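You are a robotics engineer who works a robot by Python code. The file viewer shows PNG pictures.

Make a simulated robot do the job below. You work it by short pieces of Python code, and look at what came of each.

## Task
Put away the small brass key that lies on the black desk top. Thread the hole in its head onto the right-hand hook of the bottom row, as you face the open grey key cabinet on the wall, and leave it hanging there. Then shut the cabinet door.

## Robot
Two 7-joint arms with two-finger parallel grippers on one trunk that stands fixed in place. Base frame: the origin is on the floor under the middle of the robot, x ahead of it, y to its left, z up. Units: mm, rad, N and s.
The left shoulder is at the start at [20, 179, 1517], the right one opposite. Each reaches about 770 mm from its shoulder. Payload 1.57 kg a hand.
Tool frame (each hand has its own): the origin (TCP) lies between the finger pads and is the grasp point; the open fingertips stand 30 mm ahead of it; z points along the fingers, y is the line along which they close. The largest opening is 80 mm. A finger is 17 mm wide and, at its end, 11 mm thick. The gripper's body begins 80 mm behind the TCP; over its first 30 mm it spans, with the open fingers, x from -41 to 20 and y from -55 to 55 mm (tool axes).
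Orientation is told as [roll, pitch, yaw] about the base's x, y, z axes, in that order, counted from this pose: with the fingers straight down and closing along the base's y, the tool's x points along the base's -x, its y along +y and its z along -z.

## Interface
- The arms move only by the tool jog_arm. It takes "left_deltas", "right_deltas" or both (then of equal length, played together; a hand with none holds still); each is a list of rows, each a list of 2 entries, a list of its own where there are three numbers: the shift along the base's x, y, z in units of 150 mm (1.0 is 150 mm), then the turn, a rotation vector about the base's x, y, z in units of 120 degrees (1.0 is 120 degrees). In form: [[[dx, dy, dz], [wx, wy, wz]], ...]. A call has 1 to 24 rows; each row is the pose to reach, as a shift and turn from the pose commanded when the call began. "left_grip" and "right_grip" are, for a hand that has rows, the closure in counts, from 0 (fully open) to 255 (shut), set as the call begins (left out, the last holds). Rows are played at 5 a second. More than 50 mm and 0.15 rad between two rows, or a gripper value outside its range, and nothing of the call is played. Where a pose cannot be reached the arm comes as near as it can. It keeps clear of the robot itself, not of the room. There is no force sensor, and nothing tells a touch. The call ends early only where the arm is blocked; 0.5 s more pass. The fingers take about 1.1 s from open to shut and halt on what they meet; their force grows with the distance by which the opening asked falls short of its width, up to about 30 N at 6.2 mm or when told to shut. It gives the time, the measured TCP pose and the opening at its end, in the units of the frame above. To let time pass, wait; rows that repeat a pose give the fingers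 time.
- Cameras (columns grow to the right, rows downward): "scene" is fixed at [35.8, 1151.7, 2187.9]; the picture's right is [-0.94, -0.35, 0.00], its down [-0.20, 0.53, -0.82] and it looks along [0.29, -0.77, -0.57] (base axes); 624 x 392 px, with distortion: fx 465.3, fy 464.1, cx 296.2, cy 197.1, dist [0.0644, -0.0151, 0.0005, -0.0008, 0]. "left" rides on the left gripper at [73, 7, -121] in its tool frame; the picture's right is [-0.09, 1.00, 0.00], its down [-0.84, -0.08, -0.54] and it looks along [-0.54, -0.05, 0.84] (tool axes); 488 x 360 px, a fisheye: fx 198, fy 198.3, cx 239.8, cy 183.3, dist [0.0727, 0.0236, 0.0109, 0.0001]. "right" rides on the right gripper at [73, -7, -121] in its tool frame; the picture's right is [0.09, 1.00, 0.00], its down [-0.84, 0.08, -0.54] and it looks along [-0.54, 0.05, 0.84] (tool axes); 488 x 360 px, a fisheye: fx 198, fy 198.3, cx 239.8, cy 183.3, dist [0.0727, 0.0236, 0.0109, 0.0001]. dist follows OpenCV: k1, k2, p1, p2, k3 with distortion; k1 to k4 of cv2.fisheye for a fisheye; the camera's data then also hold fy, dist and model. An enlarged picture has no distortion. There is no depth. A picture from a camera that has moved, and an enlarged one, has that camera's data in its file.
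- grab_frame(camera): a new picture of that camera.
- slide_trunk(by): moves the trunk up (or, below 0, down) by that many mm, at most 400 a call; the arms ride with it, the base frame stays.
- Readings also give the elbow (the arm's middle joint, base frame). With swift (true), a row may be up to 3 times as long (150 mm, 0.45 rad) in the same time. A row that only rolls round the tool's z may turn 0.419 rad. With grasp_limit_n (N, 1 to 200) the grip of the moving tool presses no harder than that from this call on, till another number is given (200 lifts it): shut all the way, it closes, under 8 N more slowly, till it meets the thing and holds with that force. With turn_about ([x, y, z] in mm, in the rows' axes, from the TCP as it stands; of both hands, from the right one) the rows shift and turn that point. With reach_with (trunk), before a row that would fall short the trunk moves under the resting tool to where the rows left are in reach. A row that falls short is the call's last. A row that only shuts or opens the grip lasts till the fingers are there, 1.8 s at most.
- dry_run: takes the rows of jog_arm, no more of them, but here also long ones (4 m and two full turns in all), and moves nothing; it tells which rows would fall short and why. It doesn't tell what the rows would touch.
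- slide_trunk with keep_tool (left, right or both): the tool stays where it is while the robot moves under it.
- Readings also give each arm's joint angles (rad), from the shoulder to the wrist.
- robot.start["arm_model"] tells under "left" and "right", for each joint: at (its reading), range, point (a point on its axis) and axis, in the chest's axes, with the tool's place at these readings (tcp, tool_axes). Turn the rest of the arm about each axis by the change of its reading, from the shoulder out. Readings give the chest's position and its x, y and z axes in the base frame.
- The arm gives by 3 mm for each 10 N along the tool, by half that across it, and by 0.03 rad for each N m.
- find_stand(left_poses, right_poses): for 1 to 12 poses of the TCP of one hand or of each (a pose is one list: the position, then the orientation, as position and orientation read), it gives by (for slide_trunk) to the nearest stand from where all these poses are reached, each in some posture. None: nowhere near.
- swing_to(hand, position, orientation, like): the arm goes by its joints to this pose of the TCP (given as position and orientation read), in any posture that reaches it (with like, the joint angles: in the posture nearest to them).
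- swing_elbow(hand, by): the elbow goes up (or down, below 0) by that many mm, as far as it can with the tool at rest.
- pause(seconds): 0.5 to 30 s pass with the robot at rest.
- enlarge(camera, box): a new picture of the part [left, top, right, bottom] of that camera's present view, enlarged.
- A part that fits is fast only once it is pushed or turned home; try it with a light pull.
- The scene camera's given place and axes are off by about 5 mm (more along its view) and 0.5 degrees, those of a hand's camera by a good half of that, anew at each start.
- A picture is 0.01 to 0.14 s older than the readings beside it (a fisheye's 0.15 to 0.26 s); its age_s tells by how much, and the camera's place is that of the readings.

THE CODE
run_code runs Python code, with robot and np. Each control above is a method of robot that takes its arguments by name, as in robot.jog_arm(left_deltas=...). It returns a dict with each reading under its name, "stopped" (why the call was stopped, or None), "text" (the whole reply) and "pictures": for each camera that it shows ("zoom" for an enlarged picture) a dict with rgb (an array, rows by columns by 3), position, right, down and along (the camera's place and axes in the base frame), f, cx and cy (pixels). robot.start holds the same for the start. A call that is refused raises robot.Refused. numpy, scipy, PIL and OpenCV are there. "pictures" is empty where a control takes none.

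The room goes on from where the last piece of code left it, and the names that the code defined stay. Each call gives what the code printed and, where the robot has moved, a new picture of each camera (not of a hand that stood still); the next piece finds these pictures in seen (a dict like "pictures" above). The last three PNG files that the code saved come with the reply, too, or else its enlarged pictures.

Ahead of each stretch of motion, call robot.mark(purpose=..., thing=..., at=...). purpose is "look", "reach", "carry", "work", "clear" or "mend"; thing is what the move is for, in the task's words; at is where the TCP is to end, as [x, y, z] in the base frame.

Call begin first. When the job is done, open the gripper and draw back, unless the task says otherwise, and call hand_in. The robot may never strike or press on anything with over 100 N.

Request:
begin()

```text
The code runs in /workdir/runs/start0.
time: 0.0
left_position: [327.8, 307.0, 1703.7]
left_orientation: [0.001, 0.0, 0.001]
left_width: 80.1
left_joint angles: [2.723, -0.169, 2.091, 1.002, 0.496, 2.011, 2.372]
left_elbow: [151.0, 155.8, 1777.5]
right_position: [339.1, 7.9, 1704.2]
right_orientation: [0.002, -0.003, 0.0]
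right_width: 80.1
right_joint angles: [2.759, -0.136, -2.464, 0.742, -0.152, 2.011, -2.529]
right_elbow: [145.1, -123.6, 1774.0]
trunk travel left (down, up): [-570.0, 0.0]
chest position: [-0.1, -0.5, 1516.6]
chest axes: [[1.0, 0.0, 0.0], [0.0, 1.0, 0.0], [0.0, 0.0, 1.0]]
at 0 s; pictures: scene, right, left
```

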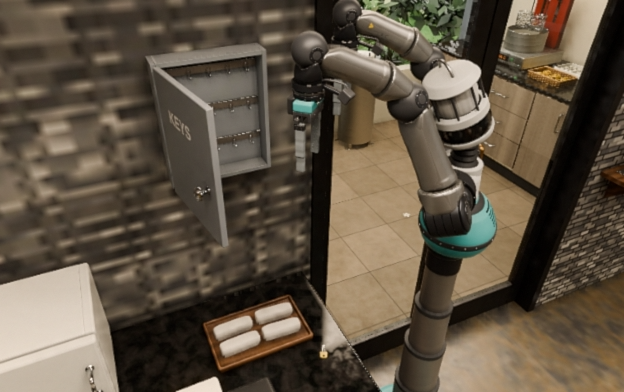

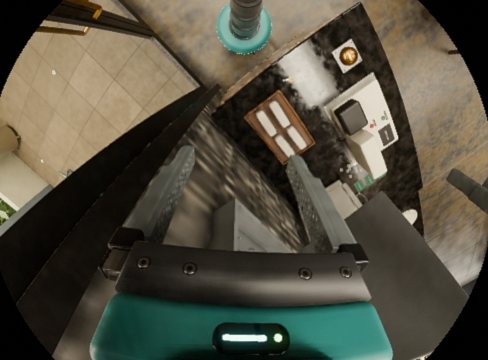

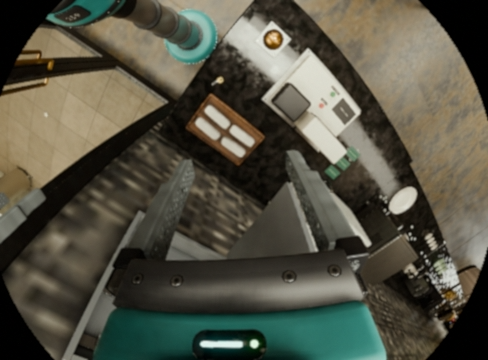

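```python
import json
print(robot.start.keys())
print(robot.start['text'] if 'text' in robot.start else '')
for k,v in robot.start['pictures'].items():
    print(k,{a:(b if a!='rgb' else b.shape) for a,b in v.items()})
print(robot.start['arm_model'])
r=robot.enlarge(camera='scene',box=[130,30,290,260])
print(r['text'])
```

```text
dict_keys(['stopped', 'text', 'time', 'left_position', 'left_orientation', 'left_width', 'left_joint angles', 'left_elbow', 'right_position', 'right_orientation', 'right_width', 'right_joint angles', 'right_elbow', 'trunk travel left (down, up)', 'chest position', 'chest axes', 'pictures', 'arm_model'])
time: 0.0
left_position: [327.8, 307.0, 1703.7]
left_orientation: [0.001, 0.0, 0.001]
left_width: 80.1
left_joint angles: [2.723, -0.169, 2.091, 1.002, 0.496, 2.011, 2.372]
left_elbow: [151.0, 155.8, 1777.5]
right_position: [339.1, 7.9, 1704.2]
right_orientation: [0.002, -0.003, 0.0]
right_width: 80.1
right_joint angles: [2.759, -0.136, -2.464, 0.742, -0.152, 2.011, -2.529]
right_elbow: [145.1, -123.6, 1774.0]
trunk travel left (down, up): [-570.0, 0.0]
chest position: [-0.1, -0.5, 1516.6]
chest axes: [[1.0, 0.0, 0.0], [0.0, 1.0, 0.0], [0.0, 0.0, 1.0]]
scene {'position': array([  35.8, 1151.7, 2187.9]), 'right': array([-0.9361, -0.3518,  0.    ]), 'down': array([-0.1994,  0.5306, -0.8238]), 'along': array([ 0.2899, -0.7712, -0.5668]), 'f': 465.3, 'cx': 296.2, 'cy': 197.1, 'fy': 464.1, 'dist': array([ 0.0644, -0.0151,  0.0005, -0.0008,  0.    ]), 'model': 'radial', 'age_s': 0.023, 'rgb': (392, 624, 3)}
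right {'position': array([ 2.6680e+02, -6.0000e-01,  1.8255e+03]), 'right': array([-0.0899,  0.996 ,  0.0016]), 'down': array([0.8364, 0.0746, 0.543 ]), 'along': array([ 0.5408,  0.0502, -0.8397]), 'f': 198.0, 'cx': 239.8, 'cy': 183.3, 'fy': 198.3, 'dist': array([0.0727, 0.0236, 0.0109, 0.0001]), 'model': 'fisheye', 'age_s': 0.184, 'rgb': (360, 488, 3)}
left {'position': array([ 254.6,  315. , 1824.5]), 'right': array([0.0921, 0.9957, 0.0029]), 'down': array([ 0.8365, -0.079 ,  0.5422]), 'along': array([ 0.5401, -0.0476, -0.8402]), 'f': 198.0, 'cx': 239.8, 'cy': 183.3, 'fy': 198.3, 'dist': array([0.0727, 0.0236, 0.0109, 0.0001]), 'model': 'fisheye', 'age_s': 0.155, 'rgb': (360, 488, 3)}
{'left': {'at': [2.72236, -0.1686, 2.0916, 1.00182, 0.49532, 2.00992, 2.3712], 'range': [[-1.15192, 2.96706], [-0.40143, 2.56563], [-2.56563, 2.56563], [0.03491, 2.51327], [-2.86234, 2.86234], [-2.00713, 2.00713], [-3.00197, 3.00197]], 'point': [[20.0, 113.2, 0.0], [20.0, 179.2, 0.0], [55.1, 164.6, 78.7], [151.4, 154.6, 260.2], [209.0, 191.7, 319.4], [327.6, 306.9, 397.4], [327.7, 306.9, 342.4]], 'axis': [[0.0, -1.0, 0.0], [-0.9134, 0.0, 0.4071], [-0.4014, 0.1678, -0.9004], [-0.7583, 0.4906, 0.4294], [-0.6491, -0.63, -0.4264], [-0.6963, 0.7178, -0.0006], [-0.0014, -0.0005, 1.0]], 'slides': [False, False, False, False, False, False, False], 'tcp': [327.9, 307.0, 187.4], 'tool_axes': [[-1.0, 0.0002, -0.0014], [0.0002, 1.0, 0.0005], [0.0014, 0.0005, -1.0]]}, 'right': {'at': [2.75919, -0.13544, -2.46353, 0.74246, -0.15167, 2.00992, -2.52863], 'range': [[-1.15192, 2.96706], [-0.40143, 2.56563], [-2.56563, 2.56563], [0.03491, 2.51327], [-2.86234, 2.86234], [-2.00713, 2.00713], [-3.00197, 3.00197]], 'point': [[20.0, -113.2, 0.0], [20.0, -179.2, 0.0], [52.3, -167.4, 80.3], [147.2, -122.3, 257.2],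 [203.5, -88.0, 319.3], [338.7, 7.0, 397.5], [338.8, 7.1, 342.5]], 'axis': [[0.0, -1.0, 0.0], [0.9278, 0.0, -0.3731], [0.3697, 0.135, 0.9193], [-0.6212, 0.7717, 0.1364], [0.7396, 0.5197, 0.4277], [-0.5749, 0.8182, 0.0], [0.0023, 0.0016, -1.0]], 'slides': [False, False, False, False, False, False, False], 'tcp': [339.2, 7.3, 187.5], 'tool_axes': [[-1.0, 0.0005, -0.0023], [0.0005, 1.0, 0.0016], [0.0023, 0.0016, -1.0]]}}
1.69 times; it has an f, cx and cy of its own
at 0 s; pictures: 002_zoom.png
```

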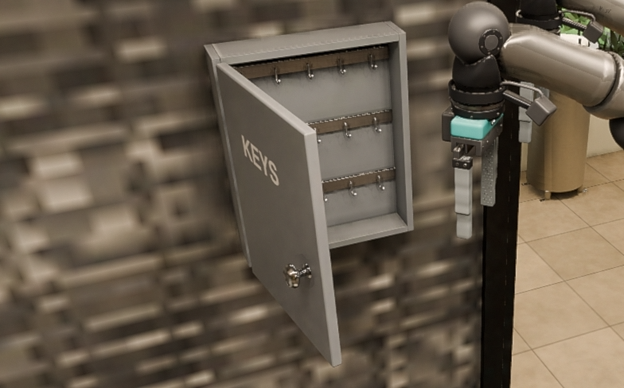

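```python
Z={}
def zoom(name,cam,box):
    r=robot.enlarge(camera=cam,box=box)
    p=r['pictures']['zoom']; Z[name]=p
    print(name,r['text'].split('\n')[0],p['rgb'].shape,p['f'],p['cx'],p['cy'])
    return p
zoom('s_hooks','scene',[190,100,294,165])
zoom('s_key','scene',[272,318,376,383])
zoom('l_key','left',[180,50,260,110])
print(Z['s_key'].keys())
```

```text
s_hooks 5.97 times; it has an f, cx and cy of its own (388, 624, 3) 2778.2 634.3 579.6
s_key 6.03 times; it has an f, cx and cy of its own (388, 624, 3) 2807.8 145.2 -726.1
l_key 5.30 times; it has an f, cx and cy of its own (488, 488, 3) 1048.9 366.9 853.7
dict_keys(['position', 'right', 'down', 'along', 'f', 'cx', 'cy', 'age_s', 'rgb'])
at 0 s; pictures: 003_zoom.png, 004_zoom.png, 005_zoom.png
```

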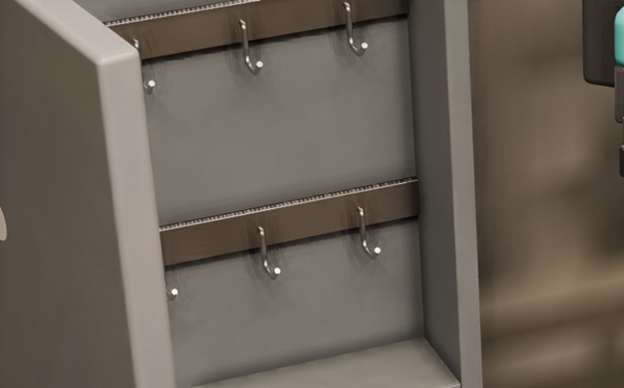

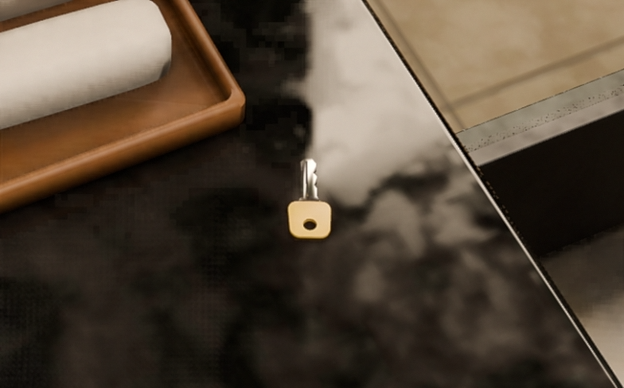

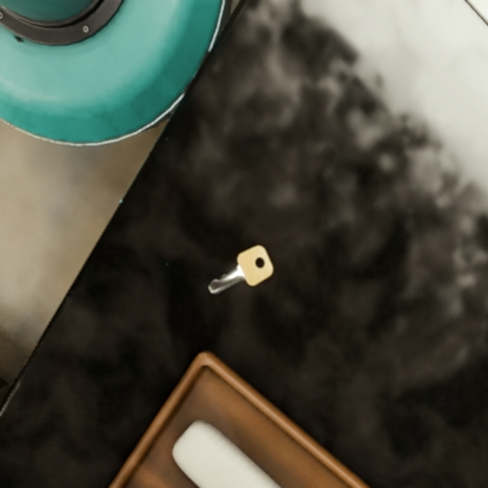

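```python
import cv2
from PIL import Image, ImageDraw
from scipy.spatial.transform import Rotation as Rot
np.set_printoptions(precision=2,suppress=True,linewidth=150)
def camR(p): 
    R=np.array([p['right'],p['down'],p['along']],float).T
    U,S,Vt=np.linalg.svd(R); return U@Vt
def ray(p,u,v):
    K=np.array([[p['f'],0,p['cx']],[0,p.get('fy',p['f']),p['cy']],[0,0,1.]])
    pt=np.array([[[u,v]]],float)
    m=p.get('model')
    if m=='fisheye': n=cv2.fisheye.undistortPoints(pt,K,np.array(p['dist'],float))[0,0]
    elif m=='radial': n=cv2.undistortPoints(pt,K,np.array(p['dist'],float))[0,0]
    else: n=np.array([(u-p['cx'])/p['f'],(v-p['cy'])/p['f']])
    d=camR(p)@np.array([n[0],n[1],1.]); return np.array(p['position'],float),d/np.linalg.norm(d)
def proj(p,X):
    X=np.atleast_2d(np.array(X,float)); c=(X-np.array(p['position']))@camR(p)
    K=np.array([[p['f'],0,p['cx']],[0,p.get('fy',p['f']),p['cy']],[0,0,1.]])
    m=p.get('model')
    if m=='fisheye':
        r=np.hypot(c[:,0],c[:,1]); th=np.arctan2(r,c[:,2]); k=p['dist']
        td=th*(1+k[0]*th**2+k[1]*th**4+k[2]*th**6+k[3]*th**8)
        return np.c_[K[0,0]*td*c[:,0]/r+K[0,2],K[1,1]*td*c[:,1]/r+K[1,2]]
    if m=='radial': return cv2.projectPoints(c,np.zeros(3),np.zeros(3),K,np.array(p['dist'],float))[0][:,0]
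    return np.c_[p['f']*c[:,0]/c[:,2]+p['cx'],p['f']*c[:,1]/c[:,2]+p['cy']]
def tri(*obs):
    A=np.zeros((3,3));b=np.zeros(3);rs=[]
    for p,u,v in obs:
        o,d=ray(p,u,v);M=np.eye(3)-np.outer(d,d);A+=M;b+=M@o;rs.append((o,d))
    X=np.linalg.solve(A,b)
    return X,[round(float(np.linalg.norm(np.cross(X-o,d))),2) for o,d in rs]
def onplane(p,u,v,n,c):
    o,d=ray(p,u,v);n=np.array(n,float);t=(c-n@o)/(n@d);return o+t*d
def onz(p,u,v,z): return onplane(p,u,v,[0,0,1],z)
zoom('r_key','right',[250,50,330,110])
zoom('r_cab','right',[195,180,315,270])
zoom('l_cab','left',[60,170,330,340])
print(tri((Z['s_key'],310,224.5),(Z['l_key'],260,263)))
print(tri((Z['s_key'],308,160),(Z['l_key'],210,290)))
print(tri((Z['s_key'],242,97),(Z['l_key'],206,353)))
```

```text
r_key 5.02 times; it has an f, cx and cy of its own (488, 488, 3) 993.6 -53.4 833.5
r_cab 3.75 times; it has an f, cx and cy of its own (488, 488, 3) 742.6 179.2 72.8
l_cab 1.27 times; it has an f, cx and cy of its own (488, 488, 3) 251.9 343.8 104.8
(array([295.12, 230.24, 912.92]), [7.1, 7.1])
(array([309.54, 189.1 , 910.83]), [7.2, 7.2])
(array([350.06, 182.79, 939.11]), [6.65, 6.65])
at 0 s; pictures: 006_zoom.png, 007_zoom.png, 008_zoom.png
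```

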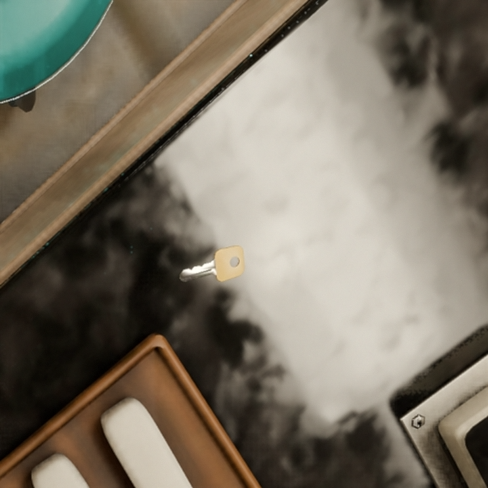

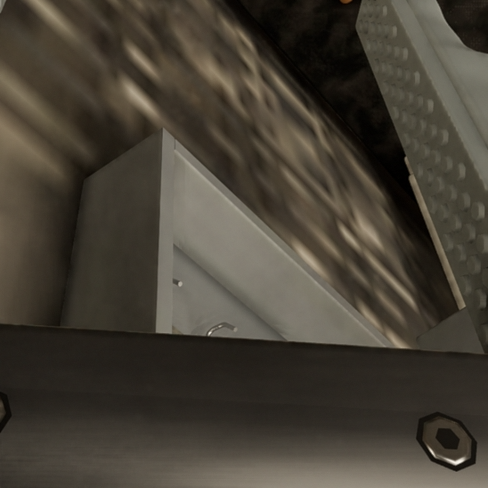

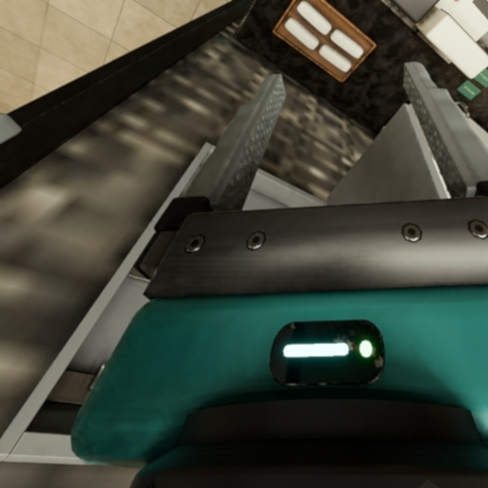

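```python
print(tri((Z['r_key'],234.5,262),(Z['l_key'],260,263)))
print(tri((Z['r_key'],234.5,262),(Z['s_key'],310,224.5)))
print(tri((Z['r_key'],234.5,262),(Z['s_key'],310,224.5),(Z['l_key'],260,263)))
zoom('s_cabtop','scene',[135,30,285,124])
zoom('s_cabbot','scene',[155,140,325,250])
zoom('s_hand','scene',[255,90,385,180])
```

```text
(array([297.44, 232.24, 920.42]), [4.22, 4.22])
(array([290.35, 232.2 , 917.12]), [3.02, 3.02])
(array([294.25, 232.01, 916.5 ]), [1.27, 6.78, 7.6])
s_cabtop 4.15 times; it has an f, cx and cy of its own (388, 624, 3) 1931.9 666.4 690.1
s_cabbot 3.53 times; it has an f, cx and cy of its own (388, 624, 3) 1640.9 508.4 201.5
s_hand 4.32 times; it has an f, cx and cy of its own (388, 624, 3) 2009.5 209.4 462.1
at 0 s; pictures: 009_zoom.png, 010_zoom.png, 011_zoom.png
```

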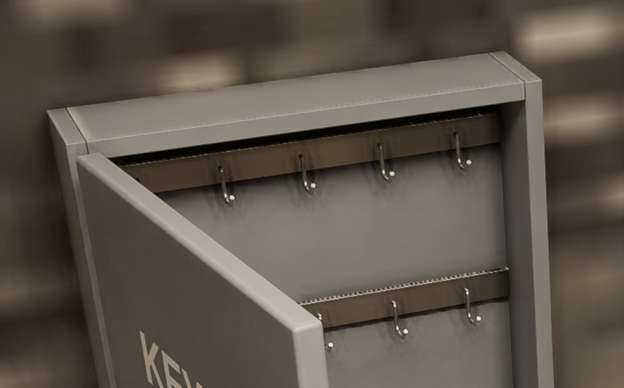

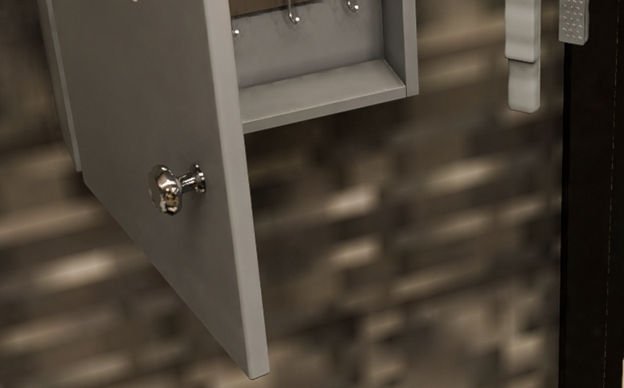

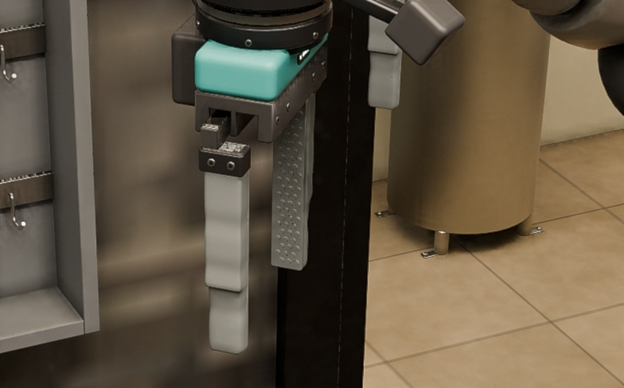

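```python
print('bot right front',tri((Z['s_cabbot'],418,95),(Z['r_cab'],163,128),(Z['l_cab'],207,143)))
print(tri((Z['r_cab'],163,128),(Z['l_cab'],207,143)))
print('door bottom free',tri((Z['s_cabbot'],262,375),(Z['l_cab'],408,104)))
# finger tip check
for s in (1,-1):
  for x in (-8.5,8.5):
    for y in (40,51):
      print(s,x,y,proj(Z['s_hand'],[327.8+x,307+s*y,1673.7]),proj(Z['s_hand'],[339.1+x,7.9+s*y,1674.2]))
zoom('l_door','left',[230,160,330,260])
zoom('l_cab2','left',[60,190,190,360])
```

```text
bot right front (array([ 552.7 ,   17.08, 1448.46]), [5.54, 1.7, 6.45])
(array([ 559.3 ,   15.87, 1444.27]), [3.22, 3.22])
door bottom free (array([ 499.03,  405.88, 1453.03]), [2.73, 2.73])
1 -8.5 40 [[245.26 341.09]] [[393.34 100.03]]
1 -8.5 51 [[237.68 351.94]] [[388.24 107.13]]
1 8.5 40 [[213.08 334.87]] [[366.67  95.95]]
1 8.5 51 [[205.26 345.62]] [[361.41 102.99]]
-1 -8.5 40 [[296.73 267.38]] [[428.4  51.2]]
-1 -8.5 51 [[303.34 257.91]] [[432.96  44.85]]
-1 8.5 40 [[266.18 261.86]] [[402.87  47.51]]
-1 8.5 51 [[273.   252.48]] [[407.57  41.2 ]]
l_door 4.46 times; it has an f, cx and cy of its own (488, 488, 3) 883.6 45.2 110.9
l_cab2 1.79 times; it has an f, cx and cy of its own (488, 488, 3) 354.5 544.1 -12.4
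at 0 s; pictures: 012_zoom.png, 013_zoom.png
```

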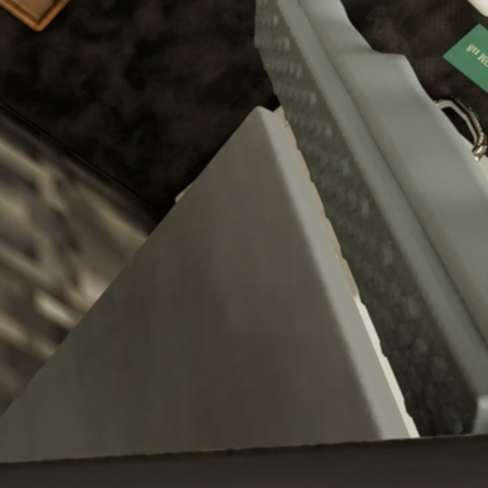

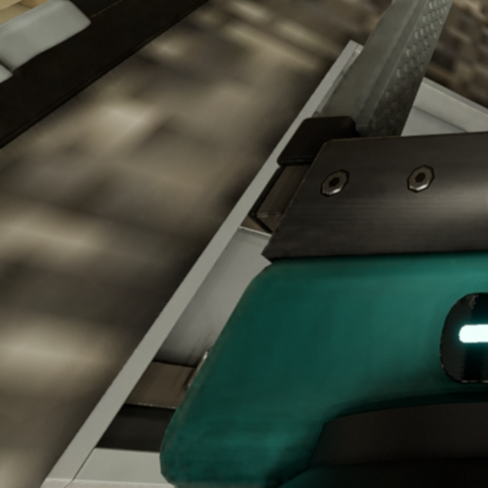

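```python
zb=1449
pts={'BRF':('s_cabbot',418,95),'BF_mid':('s_cabbot',245,132),'BLF':('s_cabbot',79,172),'doorhinge':('s_cabbot',86,184),'doorfree_out':('s_cabbot',251,379),'doorfree_in':('s_cabbot',269,373)}
for k,(n,u,v) in pts.items(): print(k,onz(Z[n],u,v,zb))
P0=onz(Z['s_cabbot'],418,95,zb);P1=onz(Z['s_cabbot'],79,172,zb)
a=(P1-P0);print(np.linalg.norm(a));a/=np.linalg.norm(a);n=np.array([-a[1],a[0],0]);print(a,n,np.degrees(np.arctan2(n[1],n[0])))
TR=onplane(Z['s_cabtop'],541,80,n,n@P0);TL=onplane(Z['s_cabtop'],66,145,n,n@P0);print(TR,TL)
zt=(TR[2]+TL[2])/2
for u,v in [(541,80),(66,145),(505,52),(48,110),(297,333),(321,324),(78,158),(99,153)]:
    X=onz(Z['s_cabtop'],u,v,zt);print(X,(X-P0)@a,(X-P0)@n)
for dep in (-20,-30,-40,-50,-60):
    X=onplane(Z['s_hooks'],378,250,n,n@P0+dep);print(dep,X,(X-P0)@a)
print(tri((Z['s_hooks'],378,250),(Z['r_cab'],180,283)))
print(tri((Z['s_hooks'],277,271),(Z['r_cab'],234,328)))
print(tri((Z['s_cabtop'],541,80),(Z['l_cab2'],42,484)))
```

```text
BRF [ 545.87   20.02 1449.  ]
BF_mid [ 658.9   127.68 1449.  ]
BLF [ 756.49  229.89 1449.  ]
doorhinge [ 741.49  242.99 1449.  ]
doorfree_out [ 503.43  409.8  1449.  ]
doorfree_in [ 494.79  399.82 1449.  ]
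297.33215670454746
[0.71 0.71 0.  ] [-0.71  0.71  0.  ] 134.89749632144506
[ 546.53   20.68 1809.23] [ 758.11  231.51 1808.78]
[ 546.83   20.   1809.01] 0.6722250269746652 -0.694161876716479
[ 757.68  232.06 1809.01] 299.7104534554692 0.6933332715864803
[ 593.68  -27.31 1809.01] 0.46292932428750827 -67.2765800542785
[ 806.04  181.57 1809.01] 298.33345257868893 -69.20401724775918
[ 498.02  418.67 1809.01] 247.49264443510924 316.16209402454865
[ 492.47  405.51 1809.01] 234.2690631096286 310.7571327231032
[ 737.93  248.6  1809.01] 297.39639933965753 26.353736577408633
[ 731.53  237.07 1809.01] 284.7216234558633 22.70548816964874
-20 [ 591.62   37.37 1535.88] 44.66119903102182
-30 [ 596.32   27.94 1530.36] 41.337029271557135
-40 [ 601.03   18.51 1524.84] 38.0128595120926
-50 [ 605.73    9.08 1519.32] 34.68868975262807
-60 [ 610.44   -0.35 1513.81] 31.36451999316338
(array([ 596.07,   30.3 , 1532.94]), [1.51, 1.51])
(array([ 634.36,   66.49, 1531.77]), [1.26, 1.26])
(array([ 544.88,   25.97, 1809.84]), [1.23, 1.23])
at 0 s; pictures: none, as the robot has not moved
```

```python
R0=np.diag([-1.,1,-1])
def o2R(o): return Rot.from_euler('xyz',o).as_matrix()@R0
def R2o(R): return Rot.from_matrix(R@R0.T).as_euler('xyz')
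def mkR(z,x):
    z=np.array(z,float);z/=np.linalg.norm(z);x=np.array(x,float);x=x-(x@z)*z;x/=np.linalg.norm(x);return np.c_[x,np.cross(z,x),z]
S=robot.start
cmd={'p':np.array(S['left_position'],float),'R':o2R(S['left_orientation'])}
def rows_of(poses,c=None):
    c=c or cmd
    return [[list(map(float,(np.array(p)-c['p'])/150)),list(map(float,Rot.from_matrix(R@c['R'].T).as_rotvec()/np.radians(120)))] for p,R in poses]
def slerp(Ra,Rb,t): return Rot.from_rotvec(t*Rot.from_matrix(Rb@Ra.T).as_rotvec()).as_matrix()@Ra
AM=S['arm_model']['left']
def fk(q,chest=np.array([0,0,1516.6]),M=AM):
    Rr=np.eye(3);t=np.zeros(3);pts=[]
    for i in range(7):
        ax=np.array(M['axis'][i]);ax=ax/np.linalg.norm(ax);pt=np.array(M['point'][i])
        pts.append(Rr@pt+t+chest)
        Ri=Rot.from_rotvec(ax*(q[i]-M['at'][i])).as_matrix()
        t=Rr@(pt-Ri@pt)+t;Rr=Rr@Ri
    return Rr@np.array(M['tcp'])+t+chest,Rr@np.array(M['tool_axes']).T,np.array(pts)
up=np.array([0,0,1.])
A=np.array([1,1,0])/2**.5;N=np.array([-1,1,0])/2**.5
kh=np.array([-0.33,0.94,0]);kh/=np.linalg.norm(kh)
tip=np.array([596,30,1532.])
def hookR(tilt,s=1):
    t=np.radians(tilt);return mkR(-N*np.cos(t)-up*np.sin(t),s*up)
for s in (1,-1):
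    Rg=mkR([0,0,-1],s*kh);pg=np.array([295,228,947.])
    Rh=hookR(25,s);ph=tip-30*Rh[:,2]
    poses=[(cmd['p']+(pg-cmd['p'])*t,slerp(cmd['R'],Rg,t)) for t in np.linspace(0,1,7)[1:]]
    pre=ph-80*Rh[:,2]
    poses+=[(pg+(pre-pg)*t,slerp(Rg,Rh,t)) for t in np.linspace(0,1,11)[1:]]+[(ph,Rh)]
    try:
        r=robot.dry_run(left_deltas=rows_of(poses));print(s,r['text'])
    except Exception as e: print(e)
    print(robot.find_stand(left_poses=[list(pg)+list(R2o(Rg)),list(ph)+list(R2o(Rh))])['text'])
```

```text
1 left hand would fall short: row 1, 2, 3, 4, 5, 6, 7, 8, 9, 10, 11, 12, 13, 14, 15, 16, 17 (row 1: the arm would meet the robot's body; short by 61.0 mm and 0.105 rad; another posture of the arm reaches the last pose; with reach_with the robot looks for a place from which the rows are in reach)
by: 0.0
-1 left hand would fall short: row 1, 2, 3, 4, 5, 6, 7, 8, 9, 10, 11, 12, 13, 14, 15, 16, 17 (row 1: the arm would meet the robot's body; short by 63.0 mm and 0.157 rad; another posture of the arm reaches the last pose; with reach_with the robot looks for a place from which the rows are in reach)
by: 0.0
at 0 s; pictures: scene
```

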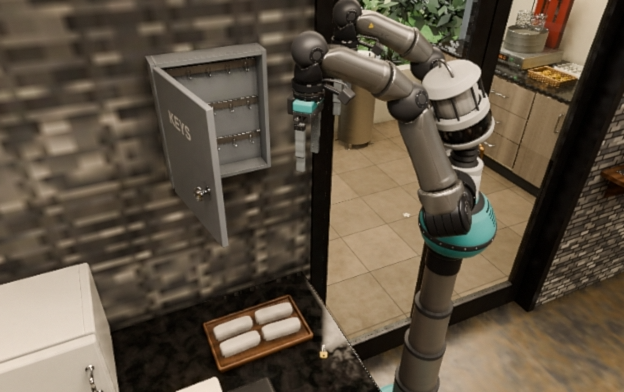

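```python
from scipy.optimize import least_squares
RNG=np.array(AM['range'])
def ik(p,R,q0,w=0.0,chest=np.array([0,0,1516.6]),qref=None,M=AM):
    qref=np.array(q0 if qref is None else qref)
    def f(q):
        pp,RR,_=fk(q,chest,M)
        return np.r_[(pp-p),300*Rot.from_matrix(RR@R.T).as_rotvec(),w*(q-qref)]
    r=least_squares(f,np.clip(q0,RNG[:,0]+1e-3,RNG[:,1]-1e-3),bounds=(RNG[:,0],RNG[:,1]),max_nfev=60)
    return r.x,np.linalg.norm(r.fun[:6])
rng=np.random.default_rng(0)
def sols(p,R,n=30,chest=np.array([0,0,1516.6])):
    out=[]
    for i in range(n):
        q,e=ik(p,R,rng.uniform(RNG[:,0],RNG[:,1]),chest=chest)
        if e<1: out.append(q)
    return sorted(out,key=lambda q:(q[5]>0,q[2]))
import time
for s in (1,-1):
    Rg=mkR([0,0,-1],s*kh);pg=np.array([295,228,947.])
    Rh=hookR(25,s);ph=tip-30*Rh[:,2]
    for nm,p,R in (('grasp',pg,Rg),('hook',ph,Rh)):
        print(s,nm)
        for q in sols(p,R,22): print('  ',q,fk(q)[2][3])
```

```text
1 grasp
   [ 0.02  0.45 -0.4   1.46  0.43 -1.32 -0.92] [  50.14  295.18 1249.75]
   [ 0.    0.42 -0.36  1.46  0.41 -1.33 -0.95] [  47.67  289.51 1247.09]
   [ 1.18 -0.36  2.46  1.46 -1.06 -0.58 -2.8 ] [ 269.46   93.51 1390.1 ]
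   [ 1.22 -0.31  2.55  1.46 -1.08 -0.52 -2.86] [ 276.97  105.97 1397.53]
   [ 1.22  0.57 -2.55  1.46 -2.05  0.43 -3.  ] [ 250.46  321.83 1406.55]
   [ 1.22  0.57 -2.55  1.46 -2.05  0.43 -3.  ] [ 250.45  321.85 1406.54]
   [ 0.95  0.75 -2.04  1.46 -2.13  0.7   3.  ] [ 199.54  359.88 1372.77]
   [ 0.95  0.75 -2.03  1.46 -2.13  0.7   3.  ] [ 198.58  360.29 1372.09]
   [ 0.59  0.8  -1.48  1.46 -2.27  0.92  2.77] [ 146.61  368.99 1333.53]
   [ 0.37  0.76 -1.12  1.46 -2.37  1.05  2.63] [ 114.13  360.93 1307.6 ]
   [ 0.21  0.68 -0.85  1.46 -2.48  1.16  2.5 ] [  88.46  345.46 1285.86]
   [ 0.18  0.66 -0.8   1.46 -2.5   1.17  2.47] [  83.8   341.54 1281.77]
   [ 1.14 -0.4   2.38  1.46  2.1   0.63  0.4 ] [ 262.06   83.52 1383.07]
   [ 1.15 -0.39  2.4   1.46  2.09  0.62  0.39] [ 263.58   85.43 1384.5 ]
   [ 1.19 -0.35  2.48  1.46  2.08  0.56  0.33] [ 270.8    95.55 1391.39]
1 hook
   [ 2.24  0.66 -2.18  1.56  2.33 -0.31  2.88] [ 222.04  339.13 1655.06]
   [ 2.17  0.69 -2.07  1.56  2.15 -0.36  3.  ] [ 225.74  345.51 1641.43]
   [ 2.17  0.69 -2.07  1.56  2.15 -0.36  3.  ] [ 225.74  345.51 1641.42]
   [ 1.14  0.29 -0.31  1.56  0.99 -1.42  3.  ] [ 287.17  252.97 1423.06]
   [ 1.13  0.27 -0.29  1.56  0.97 -1.44  2.99] [ 287.55  249.88 1421.79]
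   [ 1.11  0.17 -0.17  1.56  0.87 -1.53  2.92] [ 290.16  223.24 1413.42]
   [ 1.1  -0.03  0.05  1.56  0.66 -1.68  2.77] [ 291.93  171.03 1409.09]
   [ 2.08  0.72 -1.93  1.56 -1.16  0.43 -0.04] [ 230.61  351.75 1623.54]
   [ 2.01  0.74 -1.82  1.56 -1.26  0.49  0.01] [ 234.57  355.18 1609.1 ]
   [ 1.63  0.73 -1.26  1.56 -1.6   0.79  0.08] [ 253.79  353.49 1539.72]
   [ 1.55  0.7  -1.13  1.56 -1.67  0.86  0.07] [ 258.54  348.4  1522.74]
   [ 1.12  0.22 -0.23  1.56 -2.22  1.48 -0.18] [ 289.    236.72 1417.1 ]
   [-0.94  2.46  1.02  1.56 -0.92  0.34 -0.18] [ 224.2   343.05 1647.1 ]
-1 grasp
   [ 0.95  0.75 -2.05  1.46  1.01 -0.7   3.  ] [ 199.85  359.76 1373.  ]
   [ 0.91  0.77 -1.97  1.46  1.   -0.73  2.97] [ 192.48  362.68 1367.76]
   [ 0.9   0.77 -1.96  1.46  0.99 -0.73  2.97] [ 191.53  363.02 1367.08]
   [ 0.5   0.79 -1.33  1.46  0.83 -0.98  2.71] [ 132.67  366.91 1322.6 ]
   [ 0.44  0.78 -1.23  1.46  0.8  -1.01  2.68] [ 124.15  364.64 1315.77]
   [ 0.36  0.76 -1.11  1.46  0.76 -1.06  2.63] [ 113.21  360.54 1306.84]
   [ 0.32  0.74 -1.03  1.46  0.74 -1.09  2.59] [ 105.66  356.86 1300.58]
   [-0.01 -0.12  0.32  1.46 -0.11 -1.42  1.61] [  44.62  153.35 1226.26]
   [ 0.04 -0.23  0.47  1.46 -0.23 -1.39  1.47] [  56.63  124.65 1231.55]
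   [ 0.16 -0.4   0.75  1.46 -0.41 -1.33  1.26] [  84.87   84.18 1247.64]
   [ 1.21 -0.32  2.53  1.46 -1.08 -0.53  0.3 ] [ 275.02  102.48 1395.55]
   [ 1.22 -0.3   2.56  1.46 -1.08 -0.51  0.27] [ 277.63  107.23 1398.2 ]
   [ 0.96  0.75 -2.06  1.46 -2.13  0.69 -0.13] [ 201.54  359.01 1374.18]
   [ 0.86  0.78 -1.89  1.46 -2.17  0.76 -0.21] [ 184.55  365.21 1362.04]
   [ 0.09 -0.31  0.59  1.46  2.83  1.37 -1.76] [  67.74  105.84 1237.47]
   [ 0.16 -0.4   0.75  1.46  2.73  1.33 -1.88] [  84.56   84.54 1247.44]
   [ 1.17 -0.38  2.43  1.46  2.09  0.6  -2.78] [ 266.59   89.45 1387.33]
-1 hook
   [ 2.33  0.59 -2.34  1.56  2.74 -0.25 -0.58] [ 216.16  325.54 1676.83]
   [ 2.32  0.6  -2.32  1.56  2.66 -0.26 -0.52] [ 217.01  327.8  1673.67]
   [ 1.74  0.75 -1.41  1.56  1.62 -0.71  0.08] [ 248.45  356.93 1558.93]
   [ 1.23  0.47 -0.56  1.56  1.16 -1.24 -0.04] [ 279.38  296.64 1449.53]
   [ 1.1   0.07 -0.07  1.56  0.78 -1.6  -0.29] [ 291.51  199.   1409.54]
   [-0.83  2.53  0.84  1.56  2.62 -0.26 -0.49] [ 217.55  329.18 1671.68]
   [-0.87  2.5   0.9   1.56  2.46 -0.29 -0.36] [ 219.78  334.45 1663.43]
   [-1.02  2.43  1.15  1.56  2.05 -0.4  -0.08] [ 228.47  349.27 1631.46]
   [ 2.32  0.61 -2.32  1.56 -0.49  0.26  2.63] [ 217.17  328.24 1673.06]
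   [ 2.18  0.69 -2.09  1.56 -0.97  0.35  2.99] [ 225.15  344.59 1643.6 ]
   [ 2.18  0.69 -2.08  1.56 -0.98  0.36  2.99] [ 225.43  345.04 1642.56]
   [ 2.17  0.69 -2.07  1.56 -0.99  0.36  3.  ] [ 225.7   345.45 1641.57]
   [ 1.1   0.03 -0.02  1.56 -2.41  1.63  2.82] [ 291.81  188.55 1408.88]
   [-0.81  2.54  0.81  1.56 -0.44  0.25  2.59] [ 216.51  326.51 1675.52]
at 0 s; pictures: none, as the robot has not moved
```

```python
q0=np.array(S['left_joint angles'])
Rg=mkR([0,0,-1],kh)
def segd(P,a,b):
    t=np.clip((P-a)@(b-a)/((b-a)@(b-a)),0,1);return np.linalg.norm(P-(a+t*(b-a)))
def doord(P):
    a=np.array([745,240.]);b=np.array([497,406.]);d=segd(P[:2],a,b);dz=max(1449-P[2],P[2]-1809,0);return np.hypot(d,dz)
for pg in (np.array([295,228,1080.]),):
  for qs in ([0.37,0.76,-1.12,1.46,-2.37,1.05,2.63],[0.1,0.2,-0.2,2,-2.9,1.4,2.0],[1.15,-0.39,2.4,1.46,2.09,0.62,0.39],[0.02,0.45,-0.4,1.46,0.43,-1.32,-0.92]):
    q1,e=ik(pg,Rg,np.array(qs),w=0.5);print(q1,e)
    for t in np.linspace(0,1,11):
        p,R,J=fk(q0+(q1-q0)*t)
        print('  %.1f'%t,p,'line %.0f'%segd(p,cmd['p'],pg),'door tip %.0f wrist %.0f'%(doord(p+30*R[:,2]),doord(J[5])),J[3],J[5],R[:,2])
```

```text
[ 0.46  1.   -1.04  1.96 -2.24  1.36  2.78] 0.0009396863407731592
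  0.0 [ 327.62  306.76 1704.27] line 1 door tip 196 wrist 223 [ 151.22  154.49 1776.88] [ 327.26  306.81 1914.27] [ 0. -0. -1.]
  0.1 [ 247.28  425.15 1654.99] line 146 door tip 263 wrist 168 [ 200.36  191.84 1746.57] [ 333.21  405.42 1845.59] [-0.41  0.09 -0.91]
  0.2 [ 138.69  471.48 1668.54] line 252 door tip 388 wrist 201 [ 239.04  226.38 1704.67] [ 306.72  472.18 1794.5 ] [-0.8 -0.  -0.6]
  0.3 [  72.33  443.24 1739.54] line 292 door tip 454 wrist 245 [ 265.5   257.57 1655.03] [ 271.54  501.05 1772.31] [-0.95 -0.28 -0.16]
  0.4 [  94.97  362.97 1819.09] line 266 door tip 429 wrist 258 [ 279.12  285.39 1601.18] [ 253.72  492.5  1773.02] [-0.76 -0.62  0.22]
  0.5 [ 202.29  266.86 1844.31] line 193 door tip 349 wrist 233 [ 279.87  310.22 1546.16] [ 269.39  453.45 1775.17] [-0.32 -0.89  0.33]
  0.6 [ 343.87  189.07 1776.45] line 139 door tip 288 wrist 181 [ 267.87  332.71 1492.82] [ 316.07  395.69 1751.24] [ 0.13 -0.98  0.12]
  0.7 [ 454.35  149.7  1621.07] line 196 door tip 252 wrist 145 [ 243.41  353.61 1444.24] [ 371.84  333.21 1681.22] [ 0.39 -0.87 -0.29]
  0.8 [ 487.1   151.13 1419.81] line 211 door tip 231 wrist 157 [ 207.39  373.56 1404.01] [ 403.75  279.09 1563.96] [ 0.4  -0.61 -0.69]
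  0.9 [ 429.14  182.51 1225.35] line 142 door tip 339 wrist 202 [ 161.96  392.93 1376.11] [ 382.18  242.74 1420.97] [ 0.22 -0.29 -0.93]
  1.0 [ 295.  228. 1080.] line 0 door tip 481 wrist 313 [ 111.12  411.68 1364.22] [ 295.01  228.   1290.  ] [-0. -0. -1.]
[-0.03  0.49 -0.21  1.96 -2.66  1.79  2.27] 0.003690769481726443
  0.0 [ 327.62  306.76 1704.27] line 1 door tip 196 wrist 223 [ 151.22  154.49 1776.88] [ 327.26  306.81 1914.27] [ 0. -0. -1.]
  0.1 [ 267.35  397.77 1643.75] line 113 door tip 245 wrist 130 [ 213.26  176.12 1736.18] [ 371.44  376.56 1824.9 ] [-0.5   0.1  -0.86]
  0.2 [ 194.22  435.34 1648.42] line 188 door tip 331 wrist 119 [ 261.75  196.37 1680.41] [ 380.89  430.4  1744.49] [-0.89  0.02 -0.46]
  0.3 [ 165.46  420.55 1699.47] line 198 door tip 361 wrist 140 [ 293.47  215.08 1614.09] [ 370.25  464.54 1684.41] [-0.98 -0.21  0.07]
  0.4 [ 207.86  368.74 1746.45] line 142 door tip 315 wrist 157 [ 306.56  232.17 1542.14] [ 356.63  477.   1645.22] [-0.71 -0.52  0.48]
  0.5 [ 304.69  303.03 1738.19] line 42 door tip 236 wrist 157 [ 300.48  247.71 1469.57] [ 352.83  467.91 1617.36] [-0.23 -0.79  0.58]
  0.6 [ 408.92  245.79 1652.14] line 100 door tip 201 wrist 139 [ 275.8   261.85 1401.25] [ 362.14  439.47 1585.81] [ 0.22 -0.92  0.32]
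  0.7 [ 471.92  211.38 1504.  ] line 170 door tip 190 wrist 121 [ 234.16  274.83 1341.78] [ 376.84  395.69 1536.98] [ 0.45 -0.88 -0.16]
  0.8 [ 468.24  202.75 1334.42] line 170 door tip 236 wrist 132 [ 178.23  286.96 1295.42] [ 381.11  341.88 1465.38] [ 0.41 -0.66 -0.62]
  0.9 [ 401.91  212.58 1184.87] line 105 door tip 364 wrist 199 [ 111.79  298.56 1265.8 ] [ 357.59  284.02 1377.31] [ 0.21 -0.34 -0.92]
  1.0 [ 295.  228. 1080.] line 0 door tip 481 wrist 313 [  39.72  309.96 1255.67] [ 295.    228.01 1290.  ] [-0. -0. -1.]
[ 1.63 -0.4   2.57  1.94  1.98  0.68  0.2 ] 8.568414986683186
  0.0 [ 327.62  306.76 1704.27] line 1 door tip 196 wrist 223 [ 151.22  154.49 1776.88] [ 327.26  306.81 1914.27] [ 0. -0. -1.]
  0.1 [ 381.92  288.98 1646.17] line 58 door tip 165 wrist 164 [ 179.54  147.05 1759.68] [ 376.19  305.89 1855.4 ] [ 0.03 -0.08 -1.  ]
  0.2 [ 425.79  268.01 1582.99] line 107 door tip 158 wrist 132 [ 205.53  139.58 1739.28] [ 414.64  303.26 1789.71] [ 0.05 -0.17 -0.98]
  0.3 [ 458.39  246.68 1516.55] line 145 door tip 159 wrist 120 [ 228.79  132.09 1716.  ] [ 441.38  299.   1719.22] [ 0.08 -0.25 -0.97]
  0.4 [ 479.11  227.65 1448.12] line 171 door tip 167 wrist 117 [ 249.01  124.58 1690.23] [ 455.6   293.24 1646.22] [ 0.11 -0.31 -0.94]
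  0.5 [ 487.19  213.17 1378.58] line 184 door tip 198 wrist 122 [ 265.9   117.07 1662.36] [ 457.    286.15 1573.16] [ 0.14 -0.35 -0.93]
  0.6 [ 481.46  204.79 1308.92] line 182 door tip 247 wrist 135 [ 279.25  109.56 1632.84] [ 445.8   277.91 1502.53] [ 0.17 -0.35 -0.92]
  0.7 [ 460.44  203.25 1240.78] line 163 door tip 305 wrist 156 [ 288.9   102.06 1602.14] [ 422.75  268.74 1436.72] [ 0.18 -0.31 -0.93]
  0.8 [ 422.74  208.42 1176.9 ] line 127 door tip 366 wrist 196 [ 294.74   94.57 1570.73] [ 389.09  258.88 1377.95] [ 0.16 -0.24 -0.96]
  0.9 [ 367.78  219.42 1121.24] line 72 door tip 424 wrist 249 [ 296.75   87.11 1539.1 ] [ 346.55  248.57 1328.12] [ 0.1  -0.14 -0.99]
  1.0 [ 296.52  234.77 1078.75] line 7 door tip 479 wrist 306 [ 294.94   79.69 1507.74] [ 297.22  238.07 1288.72] [-0.   -0.02 -1.  ]
[-0.    0.58 -0.29  1.96  0.56 -1.74 -0.78] 0.0009851715434020696
  0.0 [ 327.62  306.76 1704.27] line 1 door tip 196 wrist 223 [ 151.22  154.49 1776.88] [ 327.26  306.81 1914.27] [ 0. -0. -1.]
  0.1 [ 352.58  437.87 1624.08] line 143 door tip 152 wrist 133 [ 212.51  178.88 1736.86] [ 367.86  381.42 1825.77] [-0.07  0.27 -0.96]
  0.2 [ 319.73  560.75 1585.3 ] line 267 door tip 253 wrist 128 [ 260.3   201.77 1681.9 ] [ 373.17  438.47 1747.45] [-0.25  0.58 -0.77]
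  0.3 [ 271.56  647.44 1611.81] line 353 door tip 357 wrist 154 [ 291.41  222.94 1616.6 ] [ 359.    473.8  1691.21] [-0.42  0.83 -0.38]
  0.4 [ 263.01  676.78 1688.16] line 376 door tip 386 wrist 172 [ 304.13  242.33 1545.97] [ 343.92  485.49 1657.11] [-0.39  0.91  0.15]
  0.5 [ 327.    642.35 1758.91] line 340 door tip 312 wrist 170 [ 298.06  259.98 1474.97] [ 341.64  474.08 1634.12] [-0.07  0.8   0.59]
  0.6 [ 447.33  555.55 1756.36] line 281 door tip 170 wrist 146 [ 273.91  276.09 1408.37] [ 355.17  442.5  1605.27] [0.44 0.54 0.72]
  0.7 [ 560.42  442.26 1642.9 ] line 274 door tip 86 wrist 122 [ 233.41  290.94 1350.64] [ 375.22  395.69 1555.53] [0.88 0.22 0.42]
  0.8 [ 589.9   334.18 1440.26] line 282 door tip 16 wrist 131 [ 179.25  304.86 1305.84] [ 383.63  339.89 1479.24] [ 0.98 -0.03 -0.19]
  0.9 [ 494.1   258.26 1223.47] line 192 door tip 274 wrist 195 [ 115.21  318.23 1277.48] [ 360.92  281.86 1384.11] [ 0.63 -0.11 -0.76]
  1.0 [ 295.  228. 1080.] line 0 door tip 481 wrist 313 [  46.19  331.37 1268.15] [ 294.97  227.95 1290.  ] [ 0. -0. -1.]
at 0 s; pictures: none, as the robot has not moved
```

```python
from scipy.interpolate import CubicSpline
def bez(P,t):
    P=[np.array(x,float) for x in P]
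    while len(P)>1: P=[P[i]+(P[i+1]-P[i])*t for i in range(len(P)-1)]
    return P[0]
pg=np.array([295,228,947.]);Rh=hookR(25,1);ph=tip-30*Rh[:,2];pre=ph-80*Rh[:,2]
def dr(poses,c=None):
    try: return robot.dry_run(left_deltas=rows_of(poses,c))
    except Exception as e: return {'text':str(e)}
for ctrl in ([[330,450,1500],[320,400,1200]],[[330,560,1500],[320,500,1150]],[[420,330,1500],[400,260,1200]],[[250,600,1500],[300,500,1100]]):
    P=[cmd['p']]+ctrl+[[295,228,1060]]
    poses=[(bez(P,t),slerp(cmd['R'],Rg,t)) for t in np.linspace(0,1,13)[1:]]+[(pg,Rg)]
    poses+=[(pg+(pre-pg)*t,slerp(Rg,Rh,t)) for t in np.linspace(0,1,11)[1:]]+[(ph,Rh)]
    r=dr(poses);print(ctrl,r['text'],list(r.keys()))
```

```text
[[330, 450, 1500], [320, 400, 1200]] left hand would fall short: row 12, 14, 15, 16, 17, 18, 19, 20, 21, 22, 23, 24 (row 12: joint 2, 3 at its end (1 is at the shoulder); short by 5.0 mm and 0.017 rad; another posture of the arm reaches the last pose; with reach_with the robot looks for a place from which the rows are in reach) ['stopped', 'text', 'left hand would fall short', 'pictures']
[[330, 560, 1500], [320, 500, 1150]] left hand would fall short: row 12, 14, 15, 16, 17, 18, 19, 20, 21, 22, 23, 24 (row 12: joint 2, 3 at its end (1 is at the shoulder); short by 5.0 mm and 0.0 rad; another posture of the arm reaches the last pose; with reach_with the robot looks for a place from which the rows are in reach) ['stopped', 'text', 'left hand would fall short', 'pictures']
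[[420, 330, 1500], [400, 260, 1200]] left hand would fall short: row 12, 14, 15, 16, 17, 18, 19, 20, 21, 22, 23, 24 (row 12: joint 2, 3 at its end (1 is at the shoulder); short by 24.0 mm and 0.052 rad; another posture of the arm reaches the last pose; with reach_with the robot looks for a place from which the rows are in reach) ['stopped', 'text', 'left hand would fall short', 'pictures']
[[250, 600, 1500], [300, 500, 1100]] left hand would fall short: row 12, 14, 15, 16, 17, 18, 19, 20, 21, 22, 23, 24 (row 12: joint 2, 3 at its end (1 is at the shoulder); short by 5.0 mm and 0.0 rad; another posture of the arm reaches the last pose; with reach_with the robot looks for a place from which the rows are in reach) ['stopped', 'text', 'left hand would fall short', 'pictures']
at 0 s; pictures: scene
```

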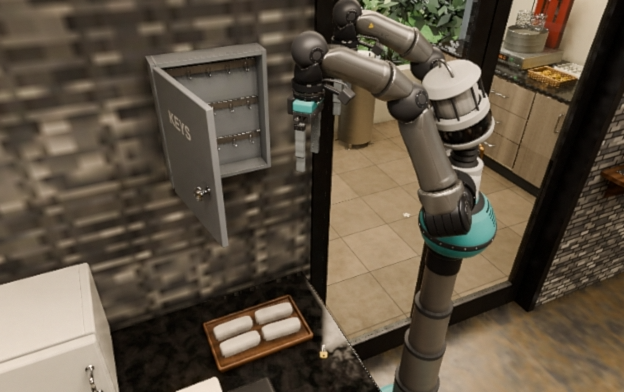

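```python
def body_pts(q,chest=np.array([0,0,1516.6])):
    p,R,J=fk(q,chest)
    L=[(p+R@np.array(v),r) for v,r in (([0,45,25],12),([0,-45,25],12),([-10,40,-95],35),([-10,-40,-95],35),([73,7,-130],32),([0,0,-155],45))]
    L+=[(J[5],50),((J[5]+J[3])/2,50),(J[3],60)]
    return p,R,L
def evalswing(qa,qb):
    pa=fk(qa)[0];pb=fk(qb)[0];ml=0;md=1e9;mw=1e9;rot=0;Rp=None;ln=0
    for t in np.linspace(0,1,21):
        p,R,L=body_pts(qa+(qb-qa)*t);ml=max(ml,segd(p,pa,pb))
        md=min(md,min(doord(x)-r for x,r in L));mw=min(mw,min(N@x+372-r for x,r in L))
        if Rp is not None: rot+=Rot.from_matrix(R@Rp.T).magnitude();ln+=np.linalg.norm(p-pp)
        Rp=R;pp=p
    return np.array([ml,md,mw,rot,ln])
for z in (1030,1080,1150):
  for xy in ([295,228],[270,260]):
    pg_=np.array(xy+[z],float)
    for qs in ([0.3,0.7,-0.9,1.9,-2.37,1.3,2.6],[0.1,0.6,-0.5,2,-2.5,1.6,2.3],[0.,0.3,-0.0,2,-2.8,1.7,2.0]):
        q1,e=ik(pg_,Rg,np.array(qs),w=0.5);print(pg_,q1,'%.1f'%e,evalswing(q0,q1))
```

```text
[ 295.  228. 1030.] [ 0.26  0.86 -0.86  1.8  -2.38  1.34  2.64] 0.0 [ 263.51   52.77   76.58    6.03 1627.69]
[ 295.  228. 1030.] [ 0.03  0.63 -0.44  1.8  -2.57  1.53  2.4 ] 0.0 [ 222.39   44.42  103.3     6.05 1449.55]
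[ 295.  228. 1030.] [-0.08  0.29 -0.09  1.8  -2.86  1.69  2.05] 0.0 [ 212.17   36.63  105.02    6.06 1318.28]
[ 270.  260. 1030.] [ 0.18  0.98 -0.84  1.86 -2.34  1.25  2.64] 0.0 [ 275.31   58.3   101.91    6.07 1652.77]
[ 270.  260. 1030.] [-0.09  0.72 -0.37  1.86 -2.52  1.47  2.37] 0.0 [ 228.66   30.61  137.36    6.1  1440.66]
[ 270.  260. 1030.] [-0.17  0.32  0.01  1.86 -2.82  1.67  1.99] 0.0 [ 206.4    26.98  139.29    6.09 1289.38]
[ 295.  228. 1080.] [ 0.3   0.93 -0.82  1.96 -2.3   1.45  2.7 ] 0.0 [ 271.48   81.48  103.4     5.93 1547.07]
[ 295.  228. 1080.] [ 0.04  0.67 -0.39  1.96 -2.51  1.68  2.45] 0.0 [ 224.54   66.16  128.45    5.96 1357.75]
[ 295.  228. 1080.] [-0.06  0.29 -0.05  1.96 -2.84  1.87  2.07] 0.0 [ 184.22   52.58  124.51    5.96 1226.6 ]
[ 270.  260. 1080.] [ 0.21  1.08 -0.8   2.02 -2.26  1.34  2.69] 0.0 [ 285.97   86.09  127.29    5.98 1581.48]
[ 270.  260. 1080.] [-0.1   0.77 -0.3   2.02 -2.45  1.61  2.42] 0.0 [ 232.64   51.62  163.15    6.01 1347.08]
[ 270.  260. 1080.] [-0.16  0.34  0.05  2.02 -2.78  1.85  2.02] 0.0 [ 182.67   47.33  159.1     5.99 1199.68]
[ 295.  228. 1150.] [ 0.37  1.02 -0.75  2.14 -2.16  1.61  2.77] 0.0 [ 280.61  109.52  139.2     5.8  1429.95]
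[ 295.  228. 1150.] [ 0.1   0.71 -0.32  2.14 -2.39  1.89  2.52] 0.0 [ 228.25   86.81  161.      5.83 1226.56]
[ 295.  228. 1150.] [ 0.05  0.55 -0.18  2.14 -2.53  2.01  2.37] 0.0 [ 205.44   75.61  160.07    5.83 1161.18]
[ 270.  260. 1150.] [ 0.29  1.19 -0.73  2.2  -2.11  1.47  2.75] 0.0 [ 298.39  108.94  162.24    5.85 1479.56]
[ 270.  260. 1150.] [-0.05  0.81 -0.19  2.2  -2.33  1.82  2.49] 0.0 [ 233.67   81.87  196.5     5.89 1211.31]
[ 270.  260. 1150.] [-0.09  0.55 -0.01  2.2  -2.53  2.01  2.26] 0.0 [ 199.75   67.4   193.22    5.87 1114.93]
at 0 s; pictures: none, as the robot has not moved
```

```python
ends=[]
for pg_ in ([285,235,1100.],[270,260,1150.],[295,228,1150.]):
    for qs in ([0.1,0.6,-0.4,2,-2.5,1.7,2.4],[0.,0.4,-0.1,2,-2.7,1.8,2.1]):
        q1,e=ik(np.array(pg_),Rg,np.array(qs),w=0.5)
        if e<1: ends.append((pg_,q1))
for pm in ([300,380,1560],[260,420,1560],[280,420,1450],[300,420,1350],[300,400,1250]):
    q=q0.copy();pm=np.array(pm,float)
    for t in np.linspace(0,1,6)[1:]:
        q,e=ik(cmd['p']+(pm-cmd['p'])*t,cmd['R'],q,w=0.5)
    print(pm,q,'%.1f'%e,fk(q)[2][3],dr([(cmd['p']+(pm-cmd['p'])*t,cmd['R']) for t in np.linspace(0,1,8)[1:]])['text'][:150])
    for pg_,q1 in ends: print('    ',pg_,q1,evalswing(q,q1))
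```

```text
[ 300.  380. 1560.] [ 2.71 -0.18  2.09  1.62  0.47  1.46  2.09] 0.0 [ 155.24  151.55 1774.52] every row is in reach
     [285, 235, 1100.0] [-0.    0.69 -0.32  2.05 -2.48  1.74  2.45] [ 298.39   93.52  138.09    5.88 1520.7 ]
     [285, 235, 1100.0] [-0.07  0.41 -0.08  2.05 -2.72  1.9   2.17] [ 263.78   77.92  144.92    5.93 1429.  ]
     [270, 260, 1150.0] [-0.06  0.78 -0.16  2.2  -2.35  1.85  2.46] [ 294.67  117.56  183.49    5.84 1401.2 ]
     [270, 260, 1150.0] [-0.09  0.55 -0.01  2.2  -2.53  2.01  2.26] [ 268.99  108.59  187.6     5.86 1331.9 ]
     [295, 228, 1150.0] [ 0.09  0.69 -0.29  2.14 -2.41  1.91  2.5 ] [ 298.92  112.54  147.92    5.8  1425.89]
     [295, 228, 1150.0] [ 0.05  0.55 -0.18  2.14 -2.53  2.01  2.37] [ 281.87  104.32  151.58    5.82 1380.48]
[ 260.  420. 1560.] [ 2.77 -0.09  2.02  1.64  0.38  1.42  2.  ] 0.0 [ 138.4   178.78 1784.1 ] every row is in reach
     [285, 235, 1100.0] [-0.    0.69 -0.32  2.05 -2.48  1.74  2.45] [ 293.72   90.8   139.15    5.87 1546.37]
     [285, 235, 1100.0] [-0.07  0.41 -0.08  2.05 -2.72  1.9   2.17] [ 263.1    74.51  146.61    5.92 1461.35]
     [270, 260, 1150.0] [-0.06  0.78 -0.16  2.2  -2.35  1.85  2.46] [ 286.19  116.06  184.02    5.83 1423.52]
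     [270, 260, 1150.0] [-0.09  0.55 -0.01  2.2  -2.53  2.01  2.26] [ 262.98  107.53  188.66    5.85 1359.49]
     [295, 228, 1150.0] [ 0.09  0.69 -0.29  2.14 -2.41  1.91  2.5 ] [ 295.59  110.02  148.84    5.79 1450.01]
     [295, 228, 1150.0] [ 0.05  0.55 -0.18  2.14 -2.53  2.01  2.37] [ 278.77  102.53  152.55    5.82 1408.14]
[ 280.  420. 1450.] [ 2.62 -0.04  2.12  1.85  0.52  1.09  1.93] 0.0 [ 178.4   191.11 1762.24] every row is in reach
     [285, 235, 1100.0] [-0.    0.69 -0.32  2.05 -2.48  1.74  2.45] [ 392.9    97.13  138.07    5.9  1671.54]
     [285, 235, 1100.0] [-0.07  0.41 -0.08  2.05 -2.72  1.9   2.17] [ 358.43   81.93  150.97    5.97 1582.02]
     [270, 260, 1150.0] [-0.06  0.78 -0.16  2.2  -2.35  1.85  2.46] [ 385.12  123.47  181.89    5.86 1552.45]
     [270, 260, 1150.0] [-0.09  0.55 -0.01  2.2  -2.53  2.01  2.26] [ 360.38  115.38  189.19    5.9  1486.52]
     [295, 228, 1150.0] [ 0.09  0.69 -0.29  2.14 -2.41  1.91  2.5 ] [ 393.55  117.3   147.43    5.83 1574.17]
     [295, 228, 1150.0] [ 0.05  0.55 -0.18  2.14 -2.53  2.01  2.37] [ 375.67  108.89  152.56    5.86 1531.98]
[ 300.  420. 1350.] [2.44 0.07 2.26 1.9  0.69 0.83 1.87] 0.0 [ 221.13  220.67 1724.93] every row is in reach
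     [285, 235, 1100.0] [-0.    0.69 -0.32  2.05 -2.48  1.74  2.45] [ 482.89   96.39  144.43    5.95 1784.09]
     [285, 235, 1100.0] [-0.07  0.41 -0.08  2.05 -2.72  1.9   2.17] [ 442.74   84.71  160.61    6.03 1684.76]
     [270, 260, 1150.0] [-0.06  0.78 -0.16  2.2  -2.35  1.85  2.46] [ 476.36  125.22  186.61    5.9  1671.73]
     [270, 260, 1150.0] [-0.09  0.55 -0.01  2.2  -2.53  2.01  2.26] [ 447.62  116.49  196.11    5.95 1599.15]
     [295, 228, 1150.0] [ 0.09  0.69 -0.29  2.14 -2.41  1.91  2.5 ] [ 482.2   117.38  152.52    5.88 1687.77]
     [295, 228, 1150.0] [ 0.05  0.55 -0.18  2.14 -2.53  2.01  2.37] [ 463.2   109.13  158.89    5.91 1641.95]
[ 300.  400. 1250.] [2.26 0.18 2.45 1.95 0.88 0.55 1.74] 0.0 [ 252.05  250.17 1679.97] every row is in reach
     [285, 235, 1100.0] [-0.    0.69 -0.32  2.05 -2.48  1.74  2.45] [ 568.56   95.89  152.9     6.02 1903.56]
     [285, 235, 1100.0] [-0.07  0.41 -0.08  2.05 -2.72  1.9   2.17] [ 527.05   83.75  173.06    6.11 1795.  ]
     [270, 260, 1150.0] [-0.06  0.78 -0.16  2.2  -2.35  1.85  2.46] [ 563.53  124.42  193.14    5.95 1796.17]
     [270, 260, 1150.0] [-0.09  0.55 -0.01  2.2  -2.53  2.01  2.26] [ 533.87  115.39  205.31    6.01 1717.48]
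     [295, 228, 1150.0] [ 0.09  0.69 -0.29  2.14 -2.41  1.91  2.5 ] [ 565.25  117.82  159.61    5.94 1806.6 ]
     [295, 228, 1150.0] [ 0.05  0.55 -0.18  2.14 -2.53  2.01  2.37] [ 545.94  110.18  167.51    5.98 1757.46]
at 0 s; pictures: scene
```

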